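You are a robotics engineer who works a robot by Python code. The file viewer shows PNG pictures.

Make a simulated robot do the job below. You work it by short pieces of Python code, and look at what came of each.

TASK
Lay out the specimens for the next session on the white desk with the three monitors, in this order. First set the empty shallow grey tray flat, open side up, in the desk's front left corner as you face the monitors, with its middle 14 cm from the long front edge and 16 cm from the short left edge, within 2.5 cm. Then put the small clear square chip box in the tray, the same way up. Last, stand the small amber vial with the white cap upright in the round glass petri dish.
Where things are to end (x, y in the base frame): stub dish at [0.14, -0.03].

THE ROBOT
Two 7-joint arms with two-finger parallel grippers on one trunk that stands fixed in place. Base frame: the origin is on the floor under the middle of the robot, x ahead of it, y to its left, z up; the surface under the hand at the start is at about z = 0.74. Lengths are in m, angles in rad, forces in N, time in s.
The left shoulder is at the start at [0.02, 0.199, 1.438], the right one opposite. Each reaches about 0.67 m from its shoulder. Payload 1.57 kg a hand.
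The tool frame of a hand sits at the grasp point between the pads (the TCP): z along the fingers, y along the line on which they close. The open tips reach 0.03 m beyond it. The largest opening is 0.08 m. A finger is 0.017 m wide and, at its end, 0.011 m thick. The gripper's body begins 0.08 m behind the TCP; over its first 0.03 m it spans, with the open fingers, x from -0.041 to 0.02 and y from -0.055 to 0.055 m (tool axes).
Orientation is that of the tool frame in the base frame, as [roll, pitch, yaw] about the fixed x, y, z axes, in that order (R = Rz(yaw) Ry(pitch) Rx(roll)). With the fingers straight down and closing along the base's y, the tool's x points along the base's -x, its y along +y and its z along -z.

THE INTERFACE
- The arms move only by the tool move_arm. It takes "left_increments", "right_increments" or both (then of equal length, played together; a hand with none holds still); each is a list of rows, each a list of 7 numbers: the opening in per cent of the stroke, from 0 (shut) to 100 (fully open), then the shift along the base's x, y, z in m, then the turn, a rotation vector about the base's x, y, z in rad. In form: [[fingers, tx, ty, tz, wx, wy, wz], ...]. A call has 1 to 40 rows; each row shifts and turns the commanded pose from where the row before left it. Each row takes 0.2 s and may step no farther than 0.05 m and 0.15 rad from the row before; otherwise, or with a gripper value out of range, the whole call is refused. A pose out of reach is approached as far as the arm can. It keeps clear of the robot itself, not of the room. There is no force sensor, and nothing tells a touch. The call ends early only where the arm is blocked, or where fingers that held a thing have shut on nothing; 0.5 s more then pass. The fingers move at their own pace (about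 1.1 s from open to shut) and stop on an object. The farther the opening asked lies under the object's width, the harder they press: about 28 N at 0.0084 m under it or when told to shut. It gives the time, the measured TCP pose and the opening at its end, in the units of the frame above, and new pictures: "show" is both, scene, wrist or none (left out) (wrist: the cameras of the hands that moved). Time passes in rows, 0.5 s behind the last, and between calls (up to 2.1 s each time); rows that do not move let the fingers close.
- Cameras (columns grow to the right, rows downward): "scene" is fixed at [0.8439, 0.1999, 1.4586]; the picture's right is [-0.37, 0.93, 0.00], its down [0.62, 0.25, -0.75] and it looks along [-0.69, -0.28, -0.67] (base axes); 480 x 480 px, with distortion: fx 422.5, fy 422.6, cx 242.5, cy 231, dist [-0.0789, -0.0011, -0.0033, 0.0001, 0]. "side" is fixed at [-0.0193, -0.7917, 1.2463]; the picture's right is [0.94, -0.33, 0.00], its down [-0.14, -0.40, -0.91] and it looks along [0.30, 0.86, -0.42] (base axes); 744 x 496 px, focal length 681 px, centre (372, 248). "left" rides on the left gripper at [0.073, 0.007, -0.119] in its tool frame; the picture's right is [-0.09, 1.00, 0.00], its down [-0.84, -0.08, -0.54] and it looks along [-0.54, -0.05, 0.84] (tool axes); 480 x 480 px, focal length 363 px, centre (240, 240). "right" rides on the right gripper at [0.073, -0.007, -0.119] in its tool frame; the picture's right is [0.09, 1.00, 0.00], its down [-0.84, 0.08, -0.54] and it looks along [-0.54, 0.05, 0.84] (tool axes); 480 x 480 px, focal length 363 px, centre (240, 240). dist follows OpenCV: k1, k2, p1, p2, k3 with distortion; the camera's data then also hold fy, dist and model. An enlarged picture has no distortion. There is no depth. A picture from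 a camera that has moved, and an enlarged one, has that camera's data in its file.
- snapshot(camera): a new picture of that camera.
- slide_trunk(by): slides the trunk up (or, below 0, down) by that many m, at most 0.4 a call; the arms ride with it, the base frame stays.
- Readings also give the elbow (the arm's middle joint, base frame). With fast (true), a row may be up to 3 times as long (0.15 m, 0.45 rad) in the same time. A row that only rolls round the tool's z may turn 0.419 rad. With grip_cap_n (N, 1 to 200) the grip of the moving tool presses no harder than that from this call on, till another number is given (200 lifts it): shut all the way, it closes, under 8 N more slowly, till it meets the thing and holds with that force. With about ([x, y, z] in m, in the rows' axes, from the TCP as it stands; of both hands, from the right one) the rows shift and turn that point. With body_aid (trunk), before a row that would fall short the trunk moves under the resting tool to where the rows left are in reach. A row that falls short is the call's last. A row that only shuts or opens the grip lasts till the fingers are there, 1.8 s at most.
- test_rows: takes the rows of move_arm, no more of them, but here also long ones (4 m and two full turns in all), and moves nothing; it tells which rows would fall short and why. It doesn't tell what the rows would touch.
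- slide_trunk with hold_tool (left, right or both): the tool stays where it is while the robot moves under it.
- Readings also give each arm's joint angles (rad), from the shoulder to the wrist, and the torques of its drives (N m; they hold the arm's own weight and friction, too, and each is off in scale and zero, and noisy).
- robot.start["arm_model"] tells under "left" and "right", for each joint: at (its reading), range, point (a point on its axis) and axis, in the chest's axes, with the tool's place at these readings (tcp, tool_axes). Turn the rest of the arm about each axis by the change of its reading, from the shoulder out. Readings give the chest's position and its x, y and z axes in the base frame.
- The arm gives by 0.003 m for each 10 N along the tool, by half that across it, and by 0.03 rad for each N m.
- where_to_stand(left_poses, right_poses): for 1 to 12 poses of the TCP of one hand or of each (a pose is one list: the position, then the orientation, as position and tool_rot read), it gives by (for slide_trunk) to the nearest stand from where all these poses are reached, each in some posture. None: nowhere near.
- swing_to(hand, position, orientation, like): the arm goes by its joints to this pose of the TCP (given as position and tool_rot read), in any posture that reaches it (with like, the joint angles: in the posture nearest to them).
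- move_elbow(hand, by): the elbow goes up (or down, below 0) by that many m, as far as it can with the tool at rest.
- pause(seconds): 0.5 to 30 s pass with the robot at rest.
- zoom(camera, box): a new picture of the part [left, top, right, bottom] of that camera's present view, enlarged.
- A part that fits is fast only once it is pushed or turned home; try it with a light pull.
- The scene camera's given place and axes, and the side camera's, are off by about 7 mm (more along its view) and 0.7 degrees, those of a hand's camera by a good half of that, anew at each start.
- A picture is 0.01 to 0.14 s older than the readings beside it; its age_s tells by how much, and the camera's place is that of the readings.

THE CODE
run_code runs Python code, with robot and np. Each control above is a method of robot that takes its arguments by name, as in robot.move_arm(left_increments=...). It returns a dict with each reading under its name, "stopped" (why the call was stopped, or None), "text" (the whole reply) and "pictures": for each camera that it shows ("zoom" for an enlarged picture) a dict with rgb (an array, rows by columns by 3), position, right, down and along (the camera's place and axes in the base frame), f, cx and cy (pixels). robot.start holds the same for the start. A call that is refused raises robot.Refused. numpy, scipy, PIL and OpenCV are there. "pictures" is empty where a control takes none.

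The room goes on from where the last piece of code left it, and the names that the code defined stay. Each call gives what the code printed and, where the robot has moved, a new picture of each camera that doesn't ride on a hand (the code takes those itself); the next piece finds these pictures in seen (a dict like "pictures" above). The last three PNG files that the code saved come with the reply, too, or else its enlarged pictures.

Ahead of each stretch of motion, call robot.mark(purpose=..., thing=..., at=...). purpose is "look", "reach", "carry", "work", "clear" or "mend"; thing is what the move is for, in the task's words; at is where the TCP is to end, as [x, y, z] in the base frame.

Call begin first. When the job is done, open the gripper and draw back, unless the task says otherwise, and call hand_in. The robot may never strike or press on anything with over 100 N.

Request:
begin()

```text
The code runs in /workdir/runs/start0.
clock: 0.0
left_position: [0.2302, 0.269, 1.0765]
left_tool_rot: [-3.141, 0.0, -3.141]
left_width: 0.08
left_joint angles: [0.051, 1.037, -0.475, 2.135, 0.909, -1.55, 0.717]
left_joint torques: [3.82, 4.04, 2.91, 2.15, 0.01, -0.05, -0.04]
left_elbow: [0.0496, 0.4, 1.3069]
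right_position: [0.2578, -0.2346, 1.0695]
right_tool_rot: [-3.141, 0.0, -3.139]
right_width: 0.08
right_joint angles: [0.209, 0.826, -0.562, 2.028, 0.808, -1.677, 0.71]
right_joint torques: [4.5, 3.51, 2.89, 2.36, 0.01, 0.01, -0.03]
right_elbow: [0.0777, -0.367, 1.2732]
trunk travel left (down, up): [-0.813, 0.427]
chest position: [0.0009, -0.0002, 1.4384]
chest axes: [[1.0, 0.0004, 0.0], [-0.0004, 1.0, 0.0], [0.0, 0.0, 1.0]]
at 0 s; pictures: scene, side
```

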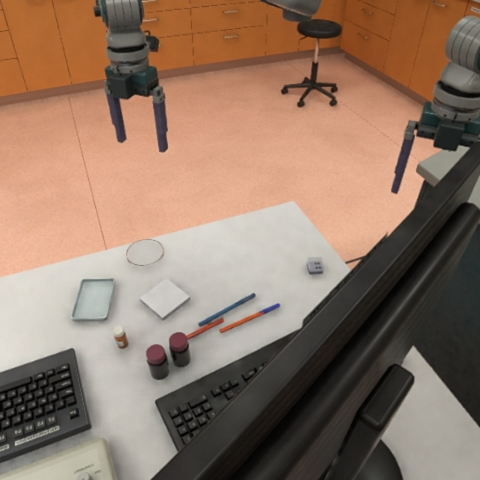

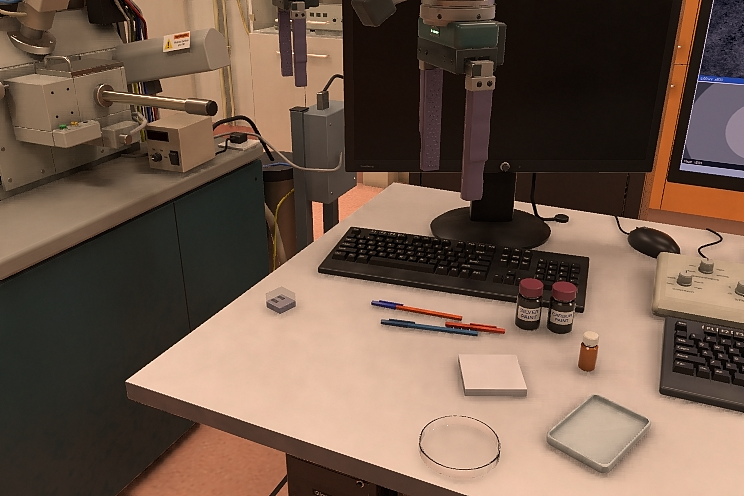

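```python
import numpy as np, cv2
from PIL import Image
print(robot.start.keys())
print(robot.start['text'])
print(robot.start['arm_model'])
for k,v in robot.start['pictures'].items():
    print(k,{a:b for a,b in v.items() if a!='rgb'})
L=robot.snapshot(camera='left'); R=robot.snapshot(camera='right')
print(L['text'])
for k,r in (('left',L),('right',R)):
    for n,v in r['pictures'].items():
        print(n,{a:b for a,b in v.items() if a!='rgb'})
        Image.fromarray(v['rgb']).resize((960,960),Image.LANCZOS).save(k+'.png')
```

```text
dict_keys(['stopped', 'text', 'clock', 'left_position', 'left_tool_rot', 'left_width', 'left_joint angles', 'left_joint torques', 'left_elbow', 'right_position', 'right_tool_rot', 'right_width', 'right_joint angles', 'right_joint torques', 'right_elbow', 'trunk travel left (down, up)', 'chest position', 'chest axes', 'pictures', 'arm_model'])
clock: 0.0
left_position: [0.2302, 0.269, 1.0765]
left_tool_rot: [-3.141, 0.0, -3.141]
left_width: 0.08
left_joint angles: [0.051, 1.037, -0.475, 2.135, 0.909, -1.55, 0.717]
left_joint torques: [3.82, 4.04, 2.91, 2.15, 0.01, -0.05, -0.04]
left_elbow: [0.0496, 0.4, 1.3069]
right_position: [0.2578, -0.2346, 1.0695]
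right_tool_rot: [-3.141, 0.0, -3.139]
right_width: 0.08
right_joint angles: [0.209, 0.826, -0.562, 2.028, 0.808, -1.677, 0.71]
right_joint torques: [4.5, 3.51, 2.89, 2.36, 0.01, 0.01, -0.03]
right_elbow: [0.0777, -0.367, 1.2732]
trunk travel left (down, up): [-0.813, 0.427]
chest position: [0.0009, -0.0002, 1.4384]
chest axes: [[1.0, 0.0004, 0.0], [-0.0004, 1.0, 0.0], [0.0, 0.0, 1.0]]
{'left': {'at': [0.05114, 1.03725, -0.47403, 2.13489, 0.90862, -1.54915, 0.71663], 'range': [[-1.15192, 2.96706], [-0.40143, 2.56563], [-2.56563, 2.56563], [0.03491, 2.51327], [-2.86234, 2.86234], [-2.00713, 2.00713], [-3.00197, 3.00197]], 'point': [[0.02, 0.1378, 0.0], [0.02, 0.1989, 0.0], [0.0219, 0.2607, -0.0364], [0.05, 0.3988, -0.1306], [0.1166, 0.3682, -0.1482], [0.2298, 0.2697, -0.1515], [0.2298, 0.2697, -0.2065]], 'axis': [[0.0, -1.0, 0.0], [0.9987, 0.0, 0.0511], [-0.026, -0.861, 0.5079], [-0.4167, -0.4525, -0.7884], [-0.754, 0.6565, 0.0217], [-0.6566, -0.7542, 0.0], [0.0001, -0.0001, 1.0]], 'slides': [False, False, False, False, False, False, False], 'tcp': [0.2298, 0.2697, -0.3615], 'tool_axes': [[-1.0, -0.0002, 0.0001], [-0.0002, 1.0, 0.0001], [-0.0001, 0.0001, -1.0]]}, 'right': {'at': [0.20857, 0.82554, -0.56147, 2.02825, 0.80739, -1.67796, 0.70965], 'range': [[-1.15192, 2.96706], [-0.40143, 2.56563], [-2.56563, 2.56563], [0.03491, 2.51327], [-2.86234, 2.86234], [-2.00713, 2.00713], [-3.00197, 3.00197]], 'point': [[0.02, -0.1378, 0.0], [0.02, -0.1989, 0.0], [0.0301, -0.2517, -0.0476], [0.0774, -0.3653, -0.1641], [0.1445, -0.3326, -0.1746], [0.2576, -0.2352, -0.1585], [0.2577, -0.2352, -0.2135]], 'axis': [[0.0, -1.0, 0.0], [-0.9783, 0.0, -0.2071], [0.1404, -0.735, -0.6634], [0.3921, -0.574, 0.7189], [0.7536, 0.6485, 0.1068], [0.6522, -0.758, 0.0007], [0.0004, -0.0006, -1.0]], 'slides':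 [False, False, False, False, False, False, False], 'tcp': [0.2577, -0.2353, -0.3685], 'tool_axes': [[-1.0, -0.0008, -0.0004], [-0.0008, 1.0, -0.0006], [0.0004, -0.0006, -1.0]]}}
scene {'position': array([0.8439, 0.1999, 1.4586]), 'right': array([-0.3716,  0.9284,  0.    ]), 'down': array([ 0.6187,  0.2476, -0.7456]), 'along': array([-0.6922, -0.277 , -0.6664]), 'f': 422.5, 'cx': 242.5, 'cy': 231.0, 'fy': 422.6, 'dist': array([-0.0789, -0.0011, -0.0033,  0.0001,  0.    ]), 'model': 'radial', 'age_s': 0.126}
right {'position': array([ 0.1842, -0.2418,  1.1875]), 'right': array([-9.380e-02,  9.956e-01, -4.000e-04]), 'down': array([0.8361, 0.0789, 0.5429]), 'along': array([ 0.5405,  0.0505, -0.8398]), 'f': 363.4, 'cx': 240.0, 'cy': 240.0, 'age_s': 0.026}
left {'position': array([0.1572, 0.2755, 1.1951]), 'right': array([9.160e-02, 9.958e-01, 2.000e-04]), 'down': array([ 0.837 , -0.0771,  0.5418]), 'along': array([ 0.5395, -0.0493, -0.8405]), 'f': 363.4, 'cx': 240.0, 'cy': 240.0, 'age_s': 0.044}
side {'position': array([-0.0193, -0.7917,  1.2463]), 'right': array([ 0.9435, -0.3314,  0.    ]), 'down': array([-0.14  , -0.3984, -0.9065]), 'along': array([ 0.3004,  0.8552, -0.4223]), 'f': 681.4, 'cx': 372.0, 'cy': 248.0, 'age_s': 0.116}
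taken
left {'position': array([0.1572, 0.2755, 1.1951]), 'right': array([9.160e-02, 9.958e-01, 2.000e-04]), 'down': array([ 0.837 , -0.0771,  0.5418]), 'along': array([ 0.5395, -0.0493, -0.8405]), 'f': 363.4, 'cx': 240.0, 'cy': 240.0, 'age_s': 0.044}
right {'position': array([ 0.1842, -0.2418,  1.1875]), 'right': array([-9.380e-02,  9.956e-01, -4.000e-04]), 'down': array([0.8361, 0.0789, 0.5429]), 'along': array([ 0.5405,  0.0505, -0.8398]), 'f': 363.4, 'cx': 240.0, 'cy': 240.0, 'age_s': 0.026}
at 0 s; pictures: left.png, right.png
```

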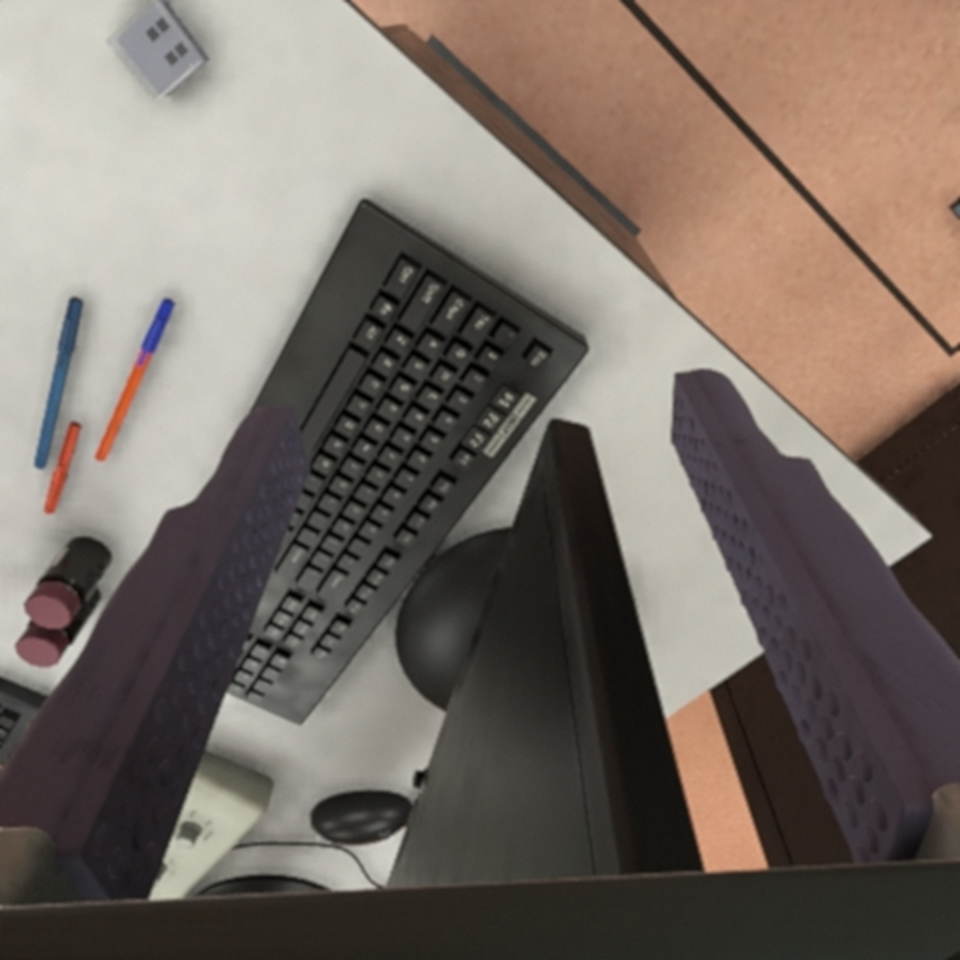

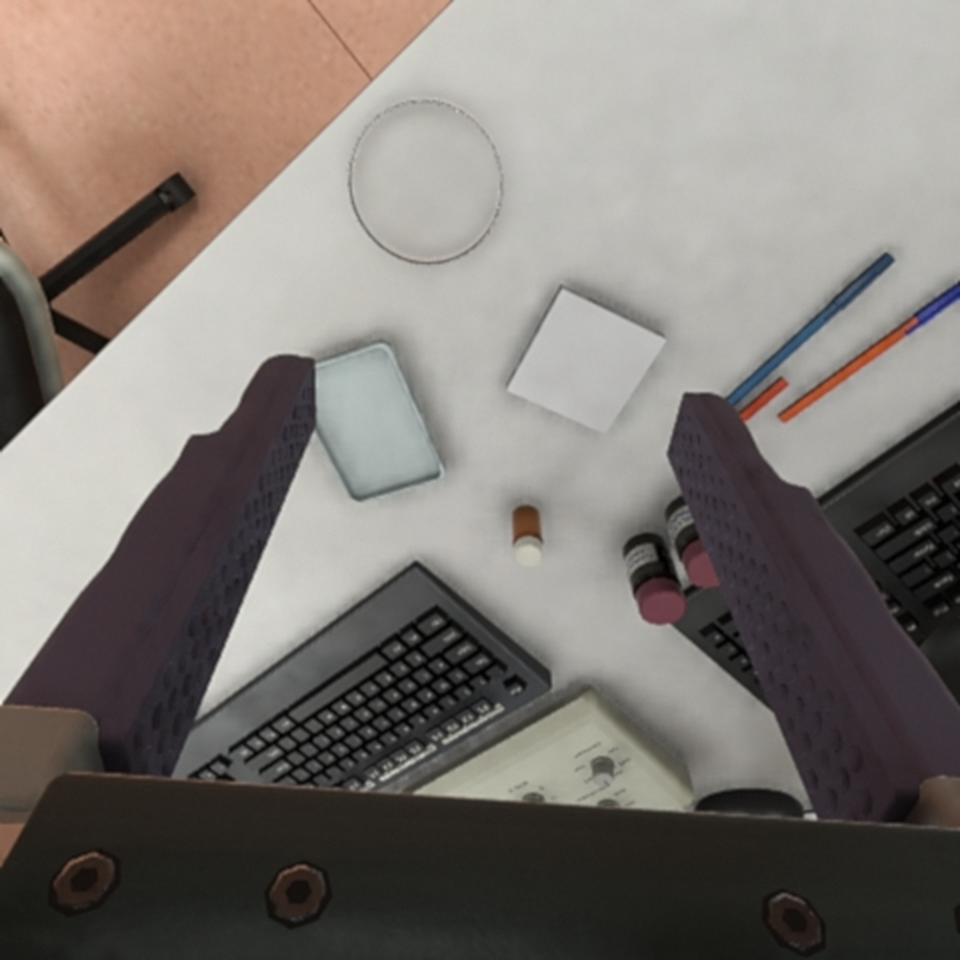

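```python
P0=dict(robot.start['pictures'])
def ray(c,u,v):
    fy=c.get('fy',c['f'])
    if 'dist' in c and c['dist'] is not None:
        K=np.array([[c['f'],0,c['cx']],[0,fy,c['cy']],[0,0,1]])
        x,y=cv2.undistortPoints(np.array([[[u,v]]],float),K,np.array(c['dist']))[0,0]
    else:
        x=(u-c['cx'])/c['f']; y=(v-c['cy'])/fy
    d=x*np.array(c['right'])+y*np.array(c['down'])+np.array(c['along'])
    return np.array(c['position']),d/np.linalg.norm(d)
def onz(c,u,v,z=0.74):
    o,d=ray(c,u,v); return o+d*(z-o[2])/d[2]
def proj(c,p):
    q=np.array(p)-c['position']; x=q@c['right']/(q@c['along']); y=q@c['down']/(q@c['along'])
    if 'dist' in c and c['dist'] is not None:
        k1,k2,p1,p2,k3=c['dist']; r2=x*x+y*y; s=1+k1*r2+k2*r2*r2+k3*r2**3
        x,y=x*s+2*p1*x*y+p2*(r2+2*x*x), y*s+p1*(r2+2*y*y)+2*p2*x*y
    return np.array([c['cx']+c['f']*x,c['cy']+c.get('fy',c['f'])*y])
def tri(*obs):
    A=np.zeros((3,3));b=np.zeros(3);rs=[]
    for c,u,v in obs:
        o,d=ray(c,u,v);M=np.eye(3)-np.outer(d,d);A+=M;b+=M@o;rs.append((o,M))
    p=np.linalg.solve(A,b)
    return p,[round(float(np.linalg.norm(M@(p-o))),4) for o,M in rs]
np.set_printoptions(precision=4,suppress=True)
Z={}
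def zm(name,cam,box,save=True):
    r=robot.zoom(camera=cam,box=box); c=r['pictures']['zoom']; Z[name]=c
    print(name,c['rgb'].shape,c['f'],c['cx'],c['cy'])
    if save: Image.fromarray(c['rgb']).save(name+'.png')
    return c
zm('s_tray','side',[520,320,680,480])
zm('s_box','side',[240,260,320,340])
zm('s_dish','side',[400,345,540,485])
for n,uv in dict(corner=(293,201),tray=(93,300),dish=(145,252),box=(315,267),vial=(123,345)).items(): print(n,onz(P0['scene'],*uv))
for n,uv in dict(corner=(126,381),tray=(598,432),dish=(460,448),box=(281,305),vial=(587,367)).items(): print(n,onz(P0['side'],*uv))
```

```text
s_tray (496, 744, 3) 2112.3 -334.8 -223.2
s_box (496, 744, 3) 4224.5 942.4 -74.4
s_dish (496, 744, 3) 2414.0 24.8 -343.7
corner [-0.0705 -0.015   0.74  ]
tray [ 0.4291 -0.3175  0.74  ]
dish [ 0.2568 -0.2901  0.74  ]
box [0.1519 0.1055 0.74  ]
vial [ 0.5007 -0.1925  0.74  ]
corner [-0.0764 -0.0337  0.74  ]
tray [ 0.4175 -0.3077  0.74  ]
dish [ 0.261  -0.2802  0.74  ]
box [0.1461 0.0886 0.74  ]
vial [ 0.4809 -0.1978  0.74  ]
at 0 s; pictures: s_tray.png, s_box.png, s_dish.png
```

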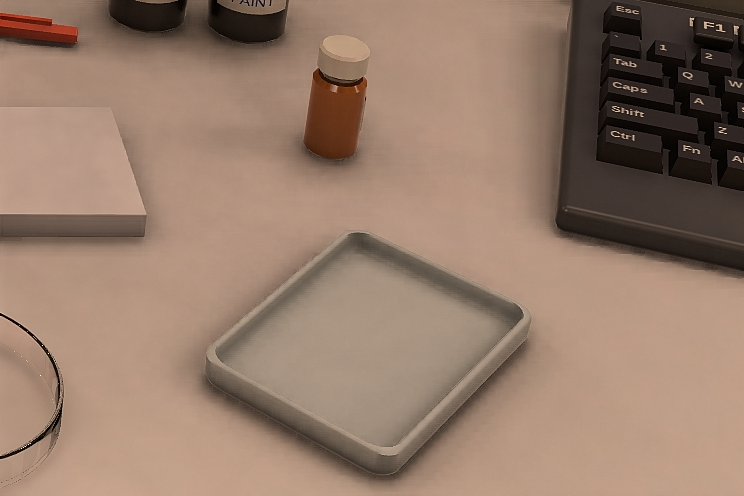

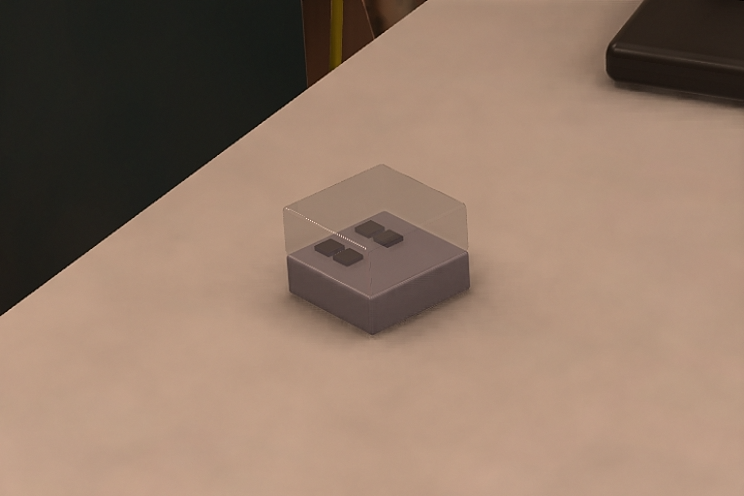

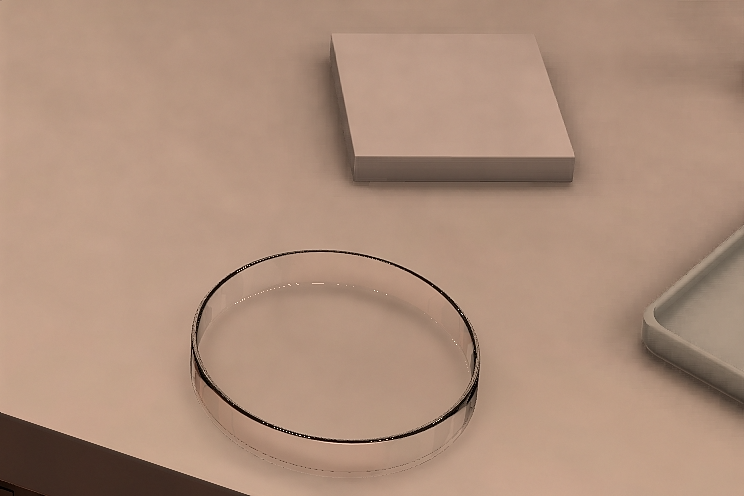

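```python
def sv(name,k=2):
    im=Image.fromarray(Z[name]['rgb']); im.resize((im.width*k,im.height*k),Image.LANCZOS).save(name+'.png')
zm('r_tray','right',[140,150,300,310],False); sv('r_tray')
zm('r_dish','right',[160,30,360,230],False); sv('r_dish')
zm('c_tray','scene',[60,225,200,365],False); sv('c_tray')
```

```text
r_tray (480, 480, 3) 1090.3 300.0 270.0
r_dish (480, 480, 3) 872.2 192.0 504.0
c_tray (480, 480, 3) 1399.8 620.8 21.1
at 0 s; pictures: r_tray.png, r_dish.png, c_tray.png
```

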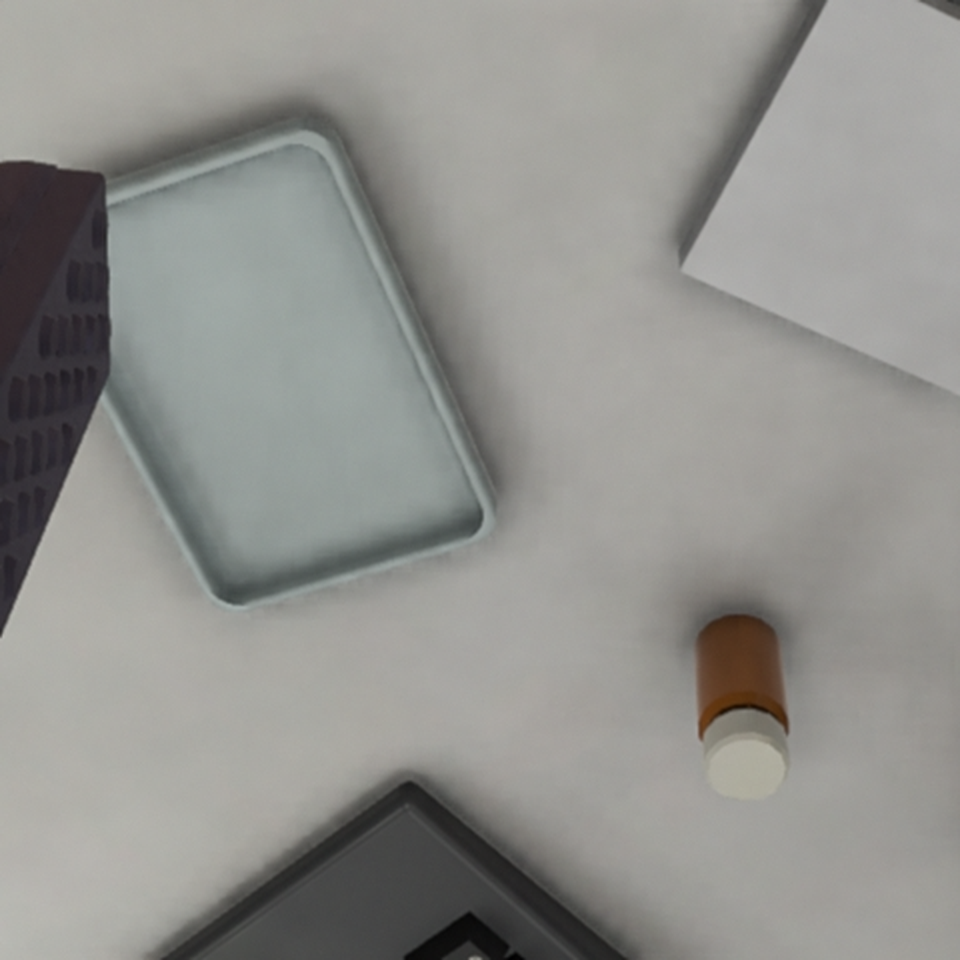

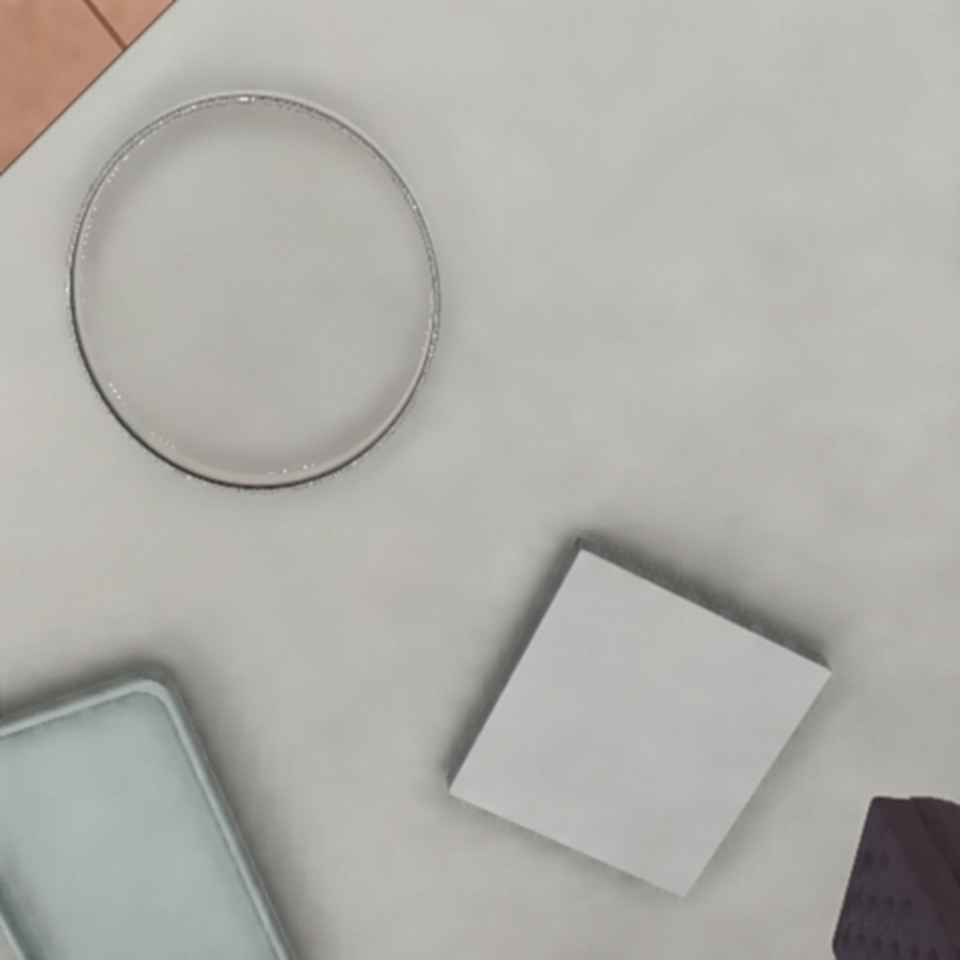

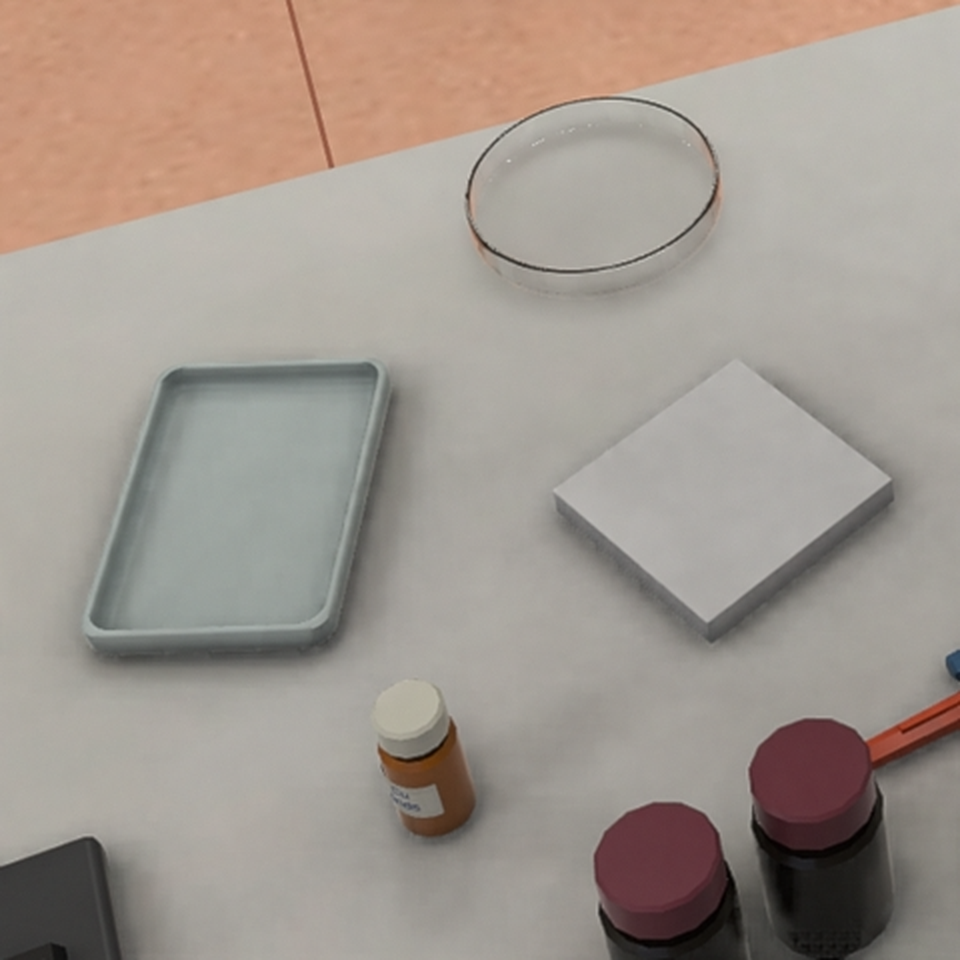

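```python
zm('l_box','left',[30,0,130,100],False); sv('l_box')
zm('c_box','scene',[260,185,360,285],False); sv('c_box')
zm('s_corner','side',[100,230,400,430],False); sv('s_corner')
```

```text
l_box (480, 480, 3) 1744.4 1008.0 1152.0
c_box (480, 480, 3) 2009.5 -83.4 219.7
s_corner (496, 744, 3) 1689.8 674.6 44.6
at 0 s; pictures: l_box.png, c_box.png, s_corner.png
```

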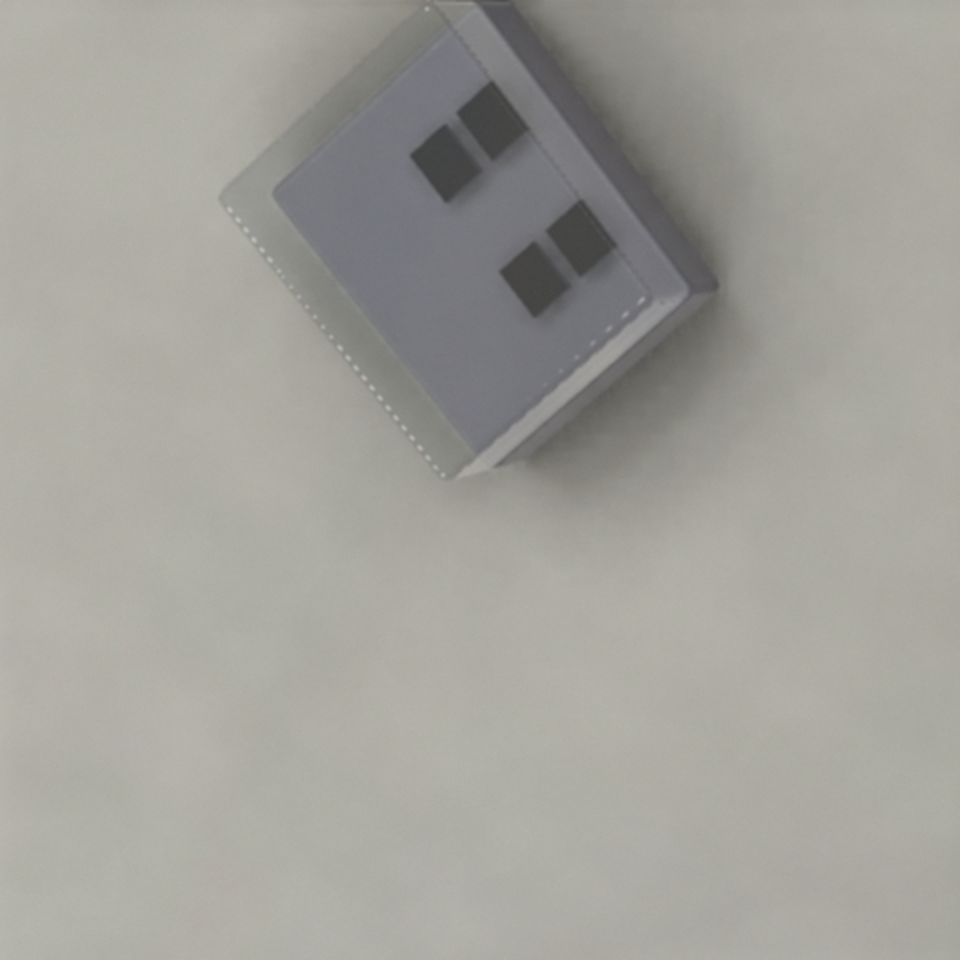

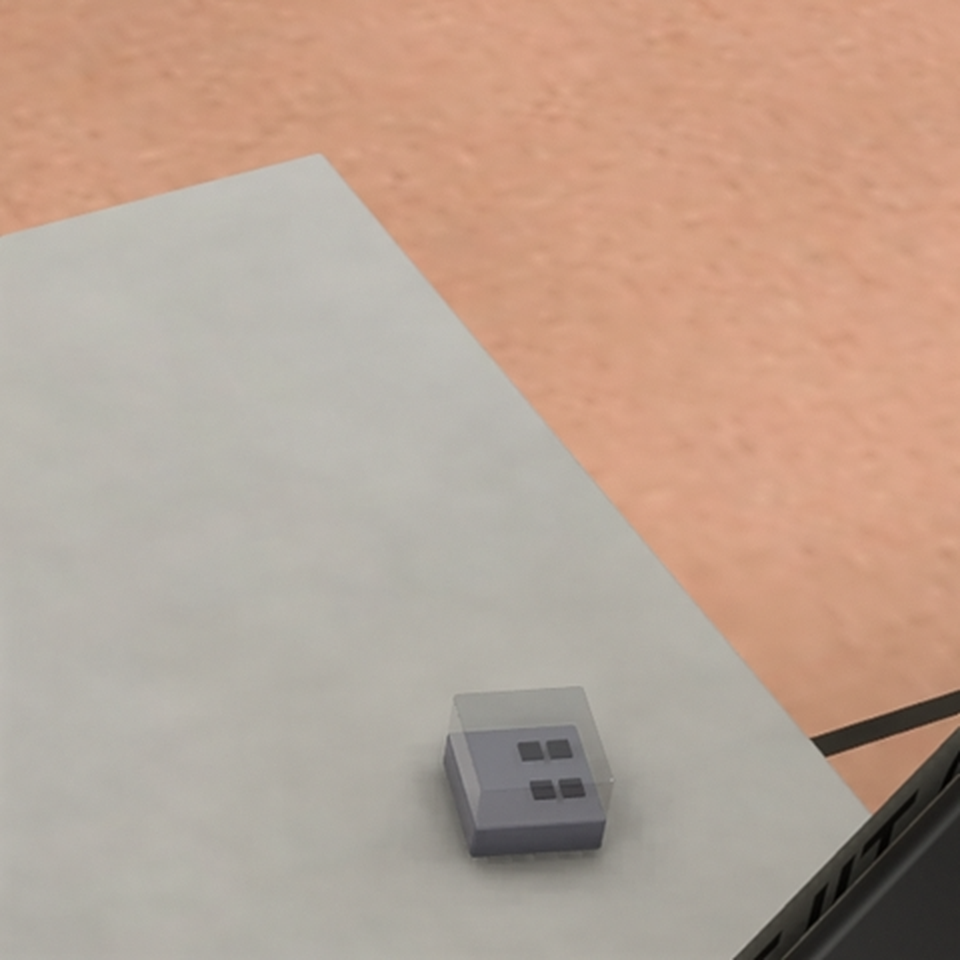

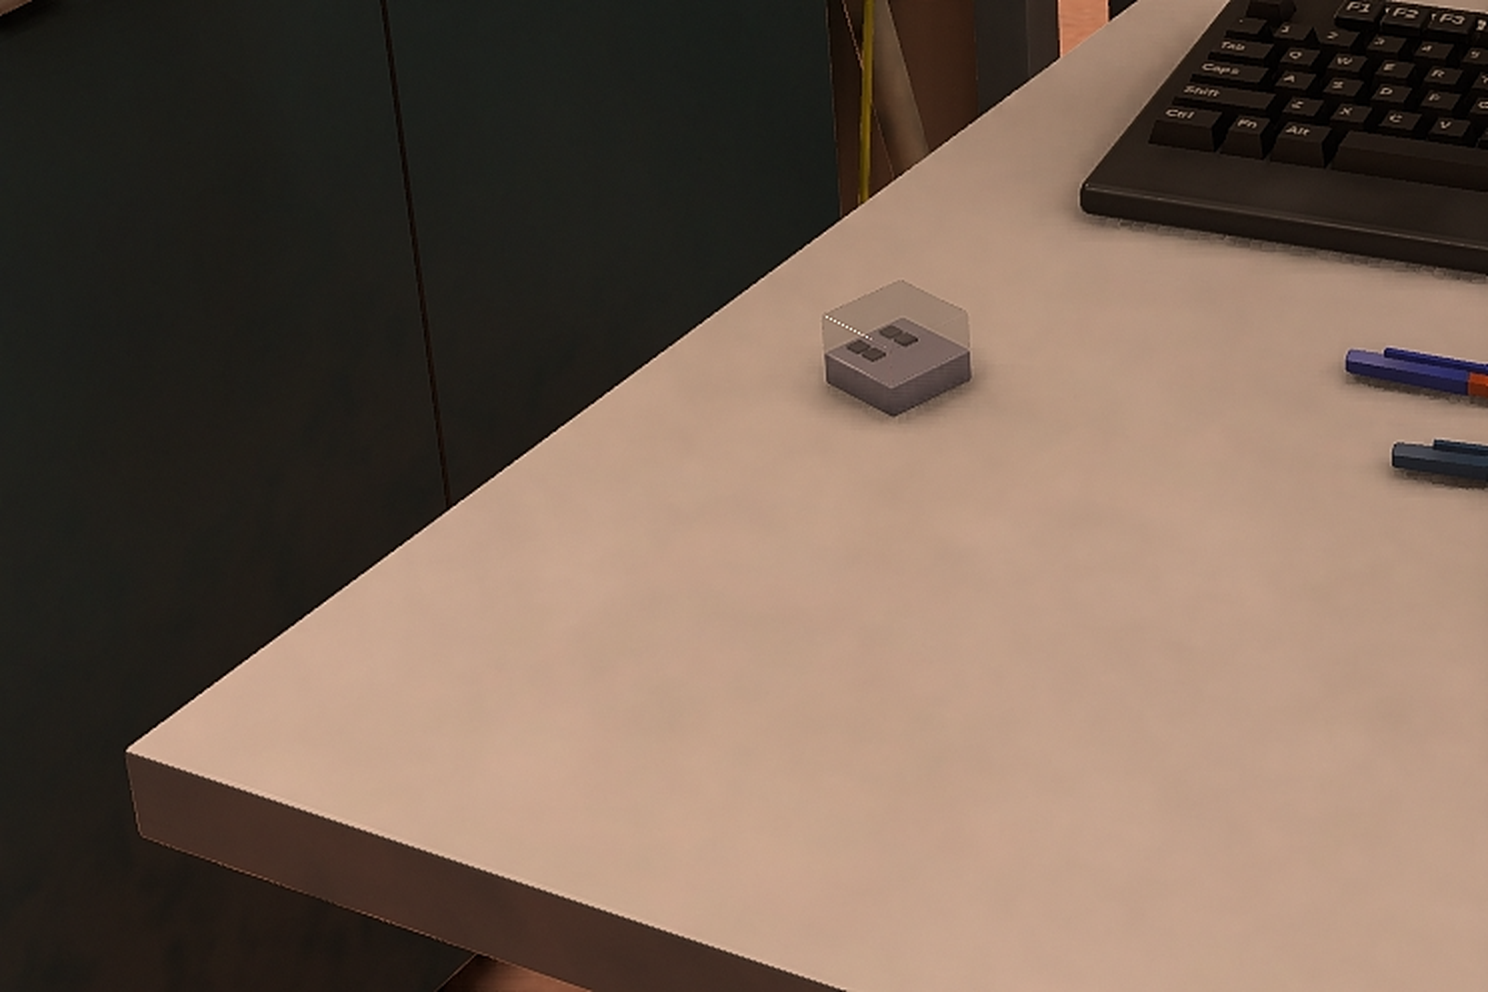

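```python
zm('l_pen','left',[0,90,200,290],False); sv('l_pen')
zm('c_pen','scene',[170,260,300,390],False); sv('c_pen')
zm('s_pen','side',[350,230,590,390],False); sv('s_pen')
```

```text
l_pen (480, 480, 3) 872.2 576.0 360.0
c_pen (480, 480, 3) 1527.3 267.7 -105.1
s_pen (496, 744, 3) 2112.3 68.2 55.8
at 0 s; pictures: l_pen.png, c_pen.png, s_pen.png
```

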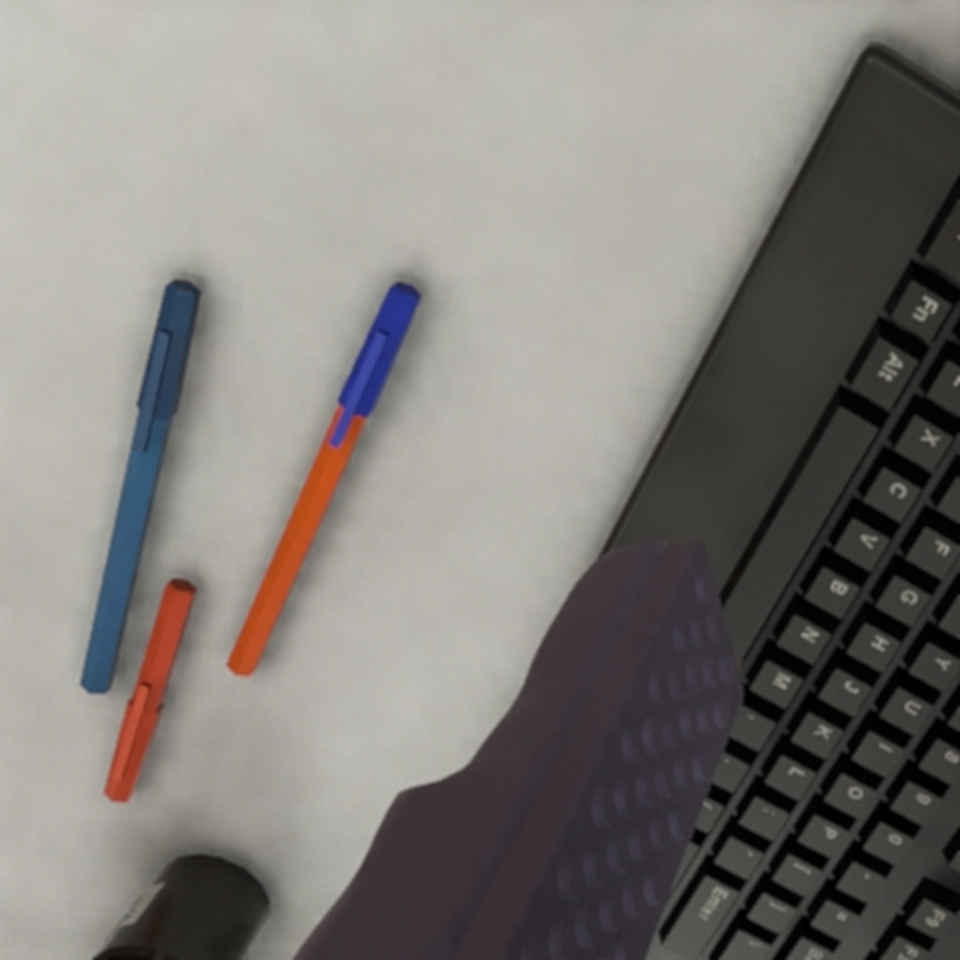

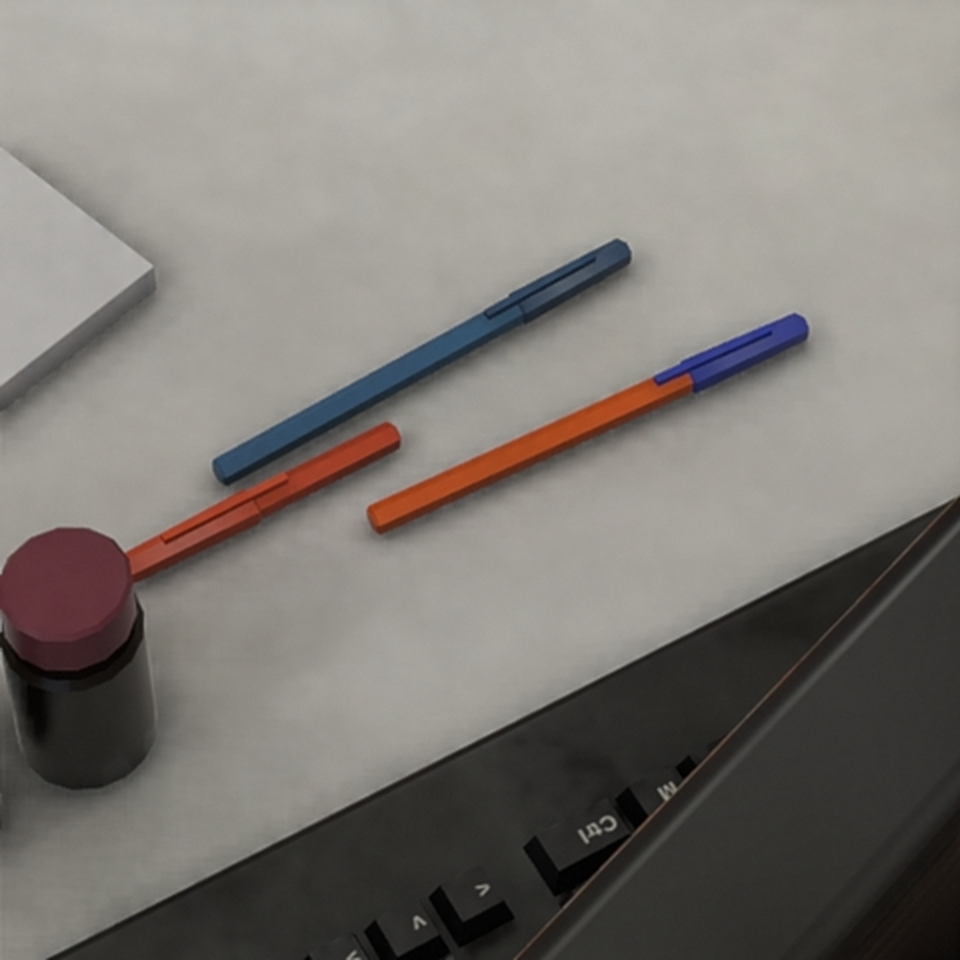

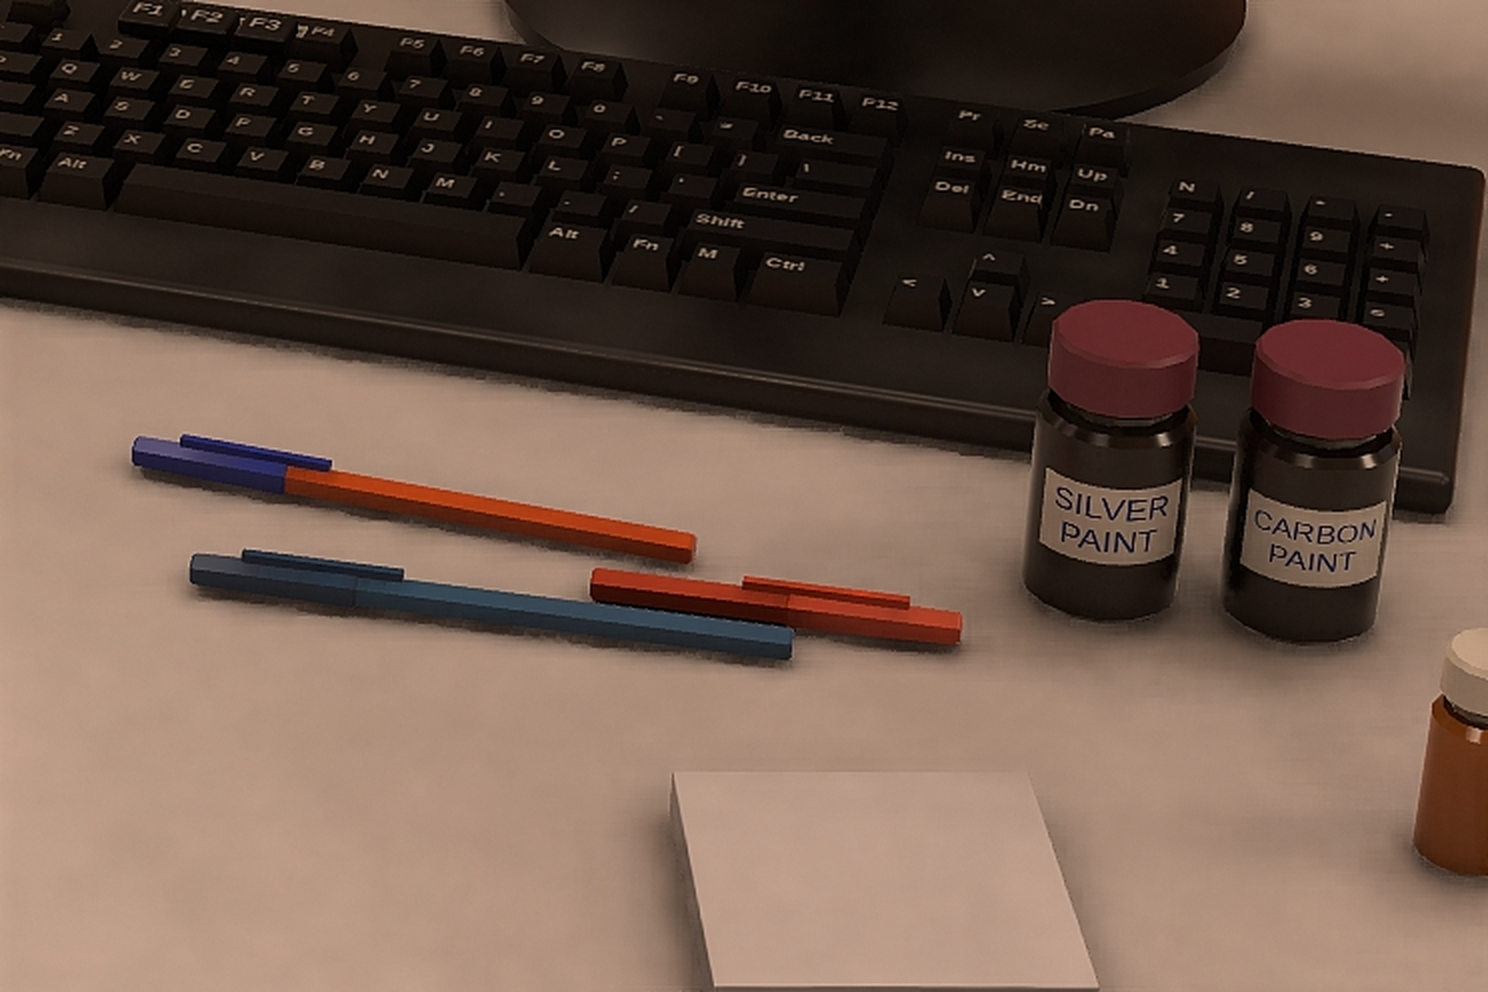

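```python
zm('r_pen','right',[340,100,480,240],False); sv('r_pen')
zm('c_fing','scene',[80,60,200,180],False); sv('c_fing')
zm('s_fing','side',[240,0,555,210],False); sv('s_fing')
```

```text
r_pen (480, 480, 3) 1246.0 -342.9 480.0
c_fing (480, 480, 3) 1637.5 644.7 676.9
s_fing (496, 744, 3) 1609.3 311.8 585.8
at 0 s; pictures: r_pen.png, c_fing.png, s_fing.png
```

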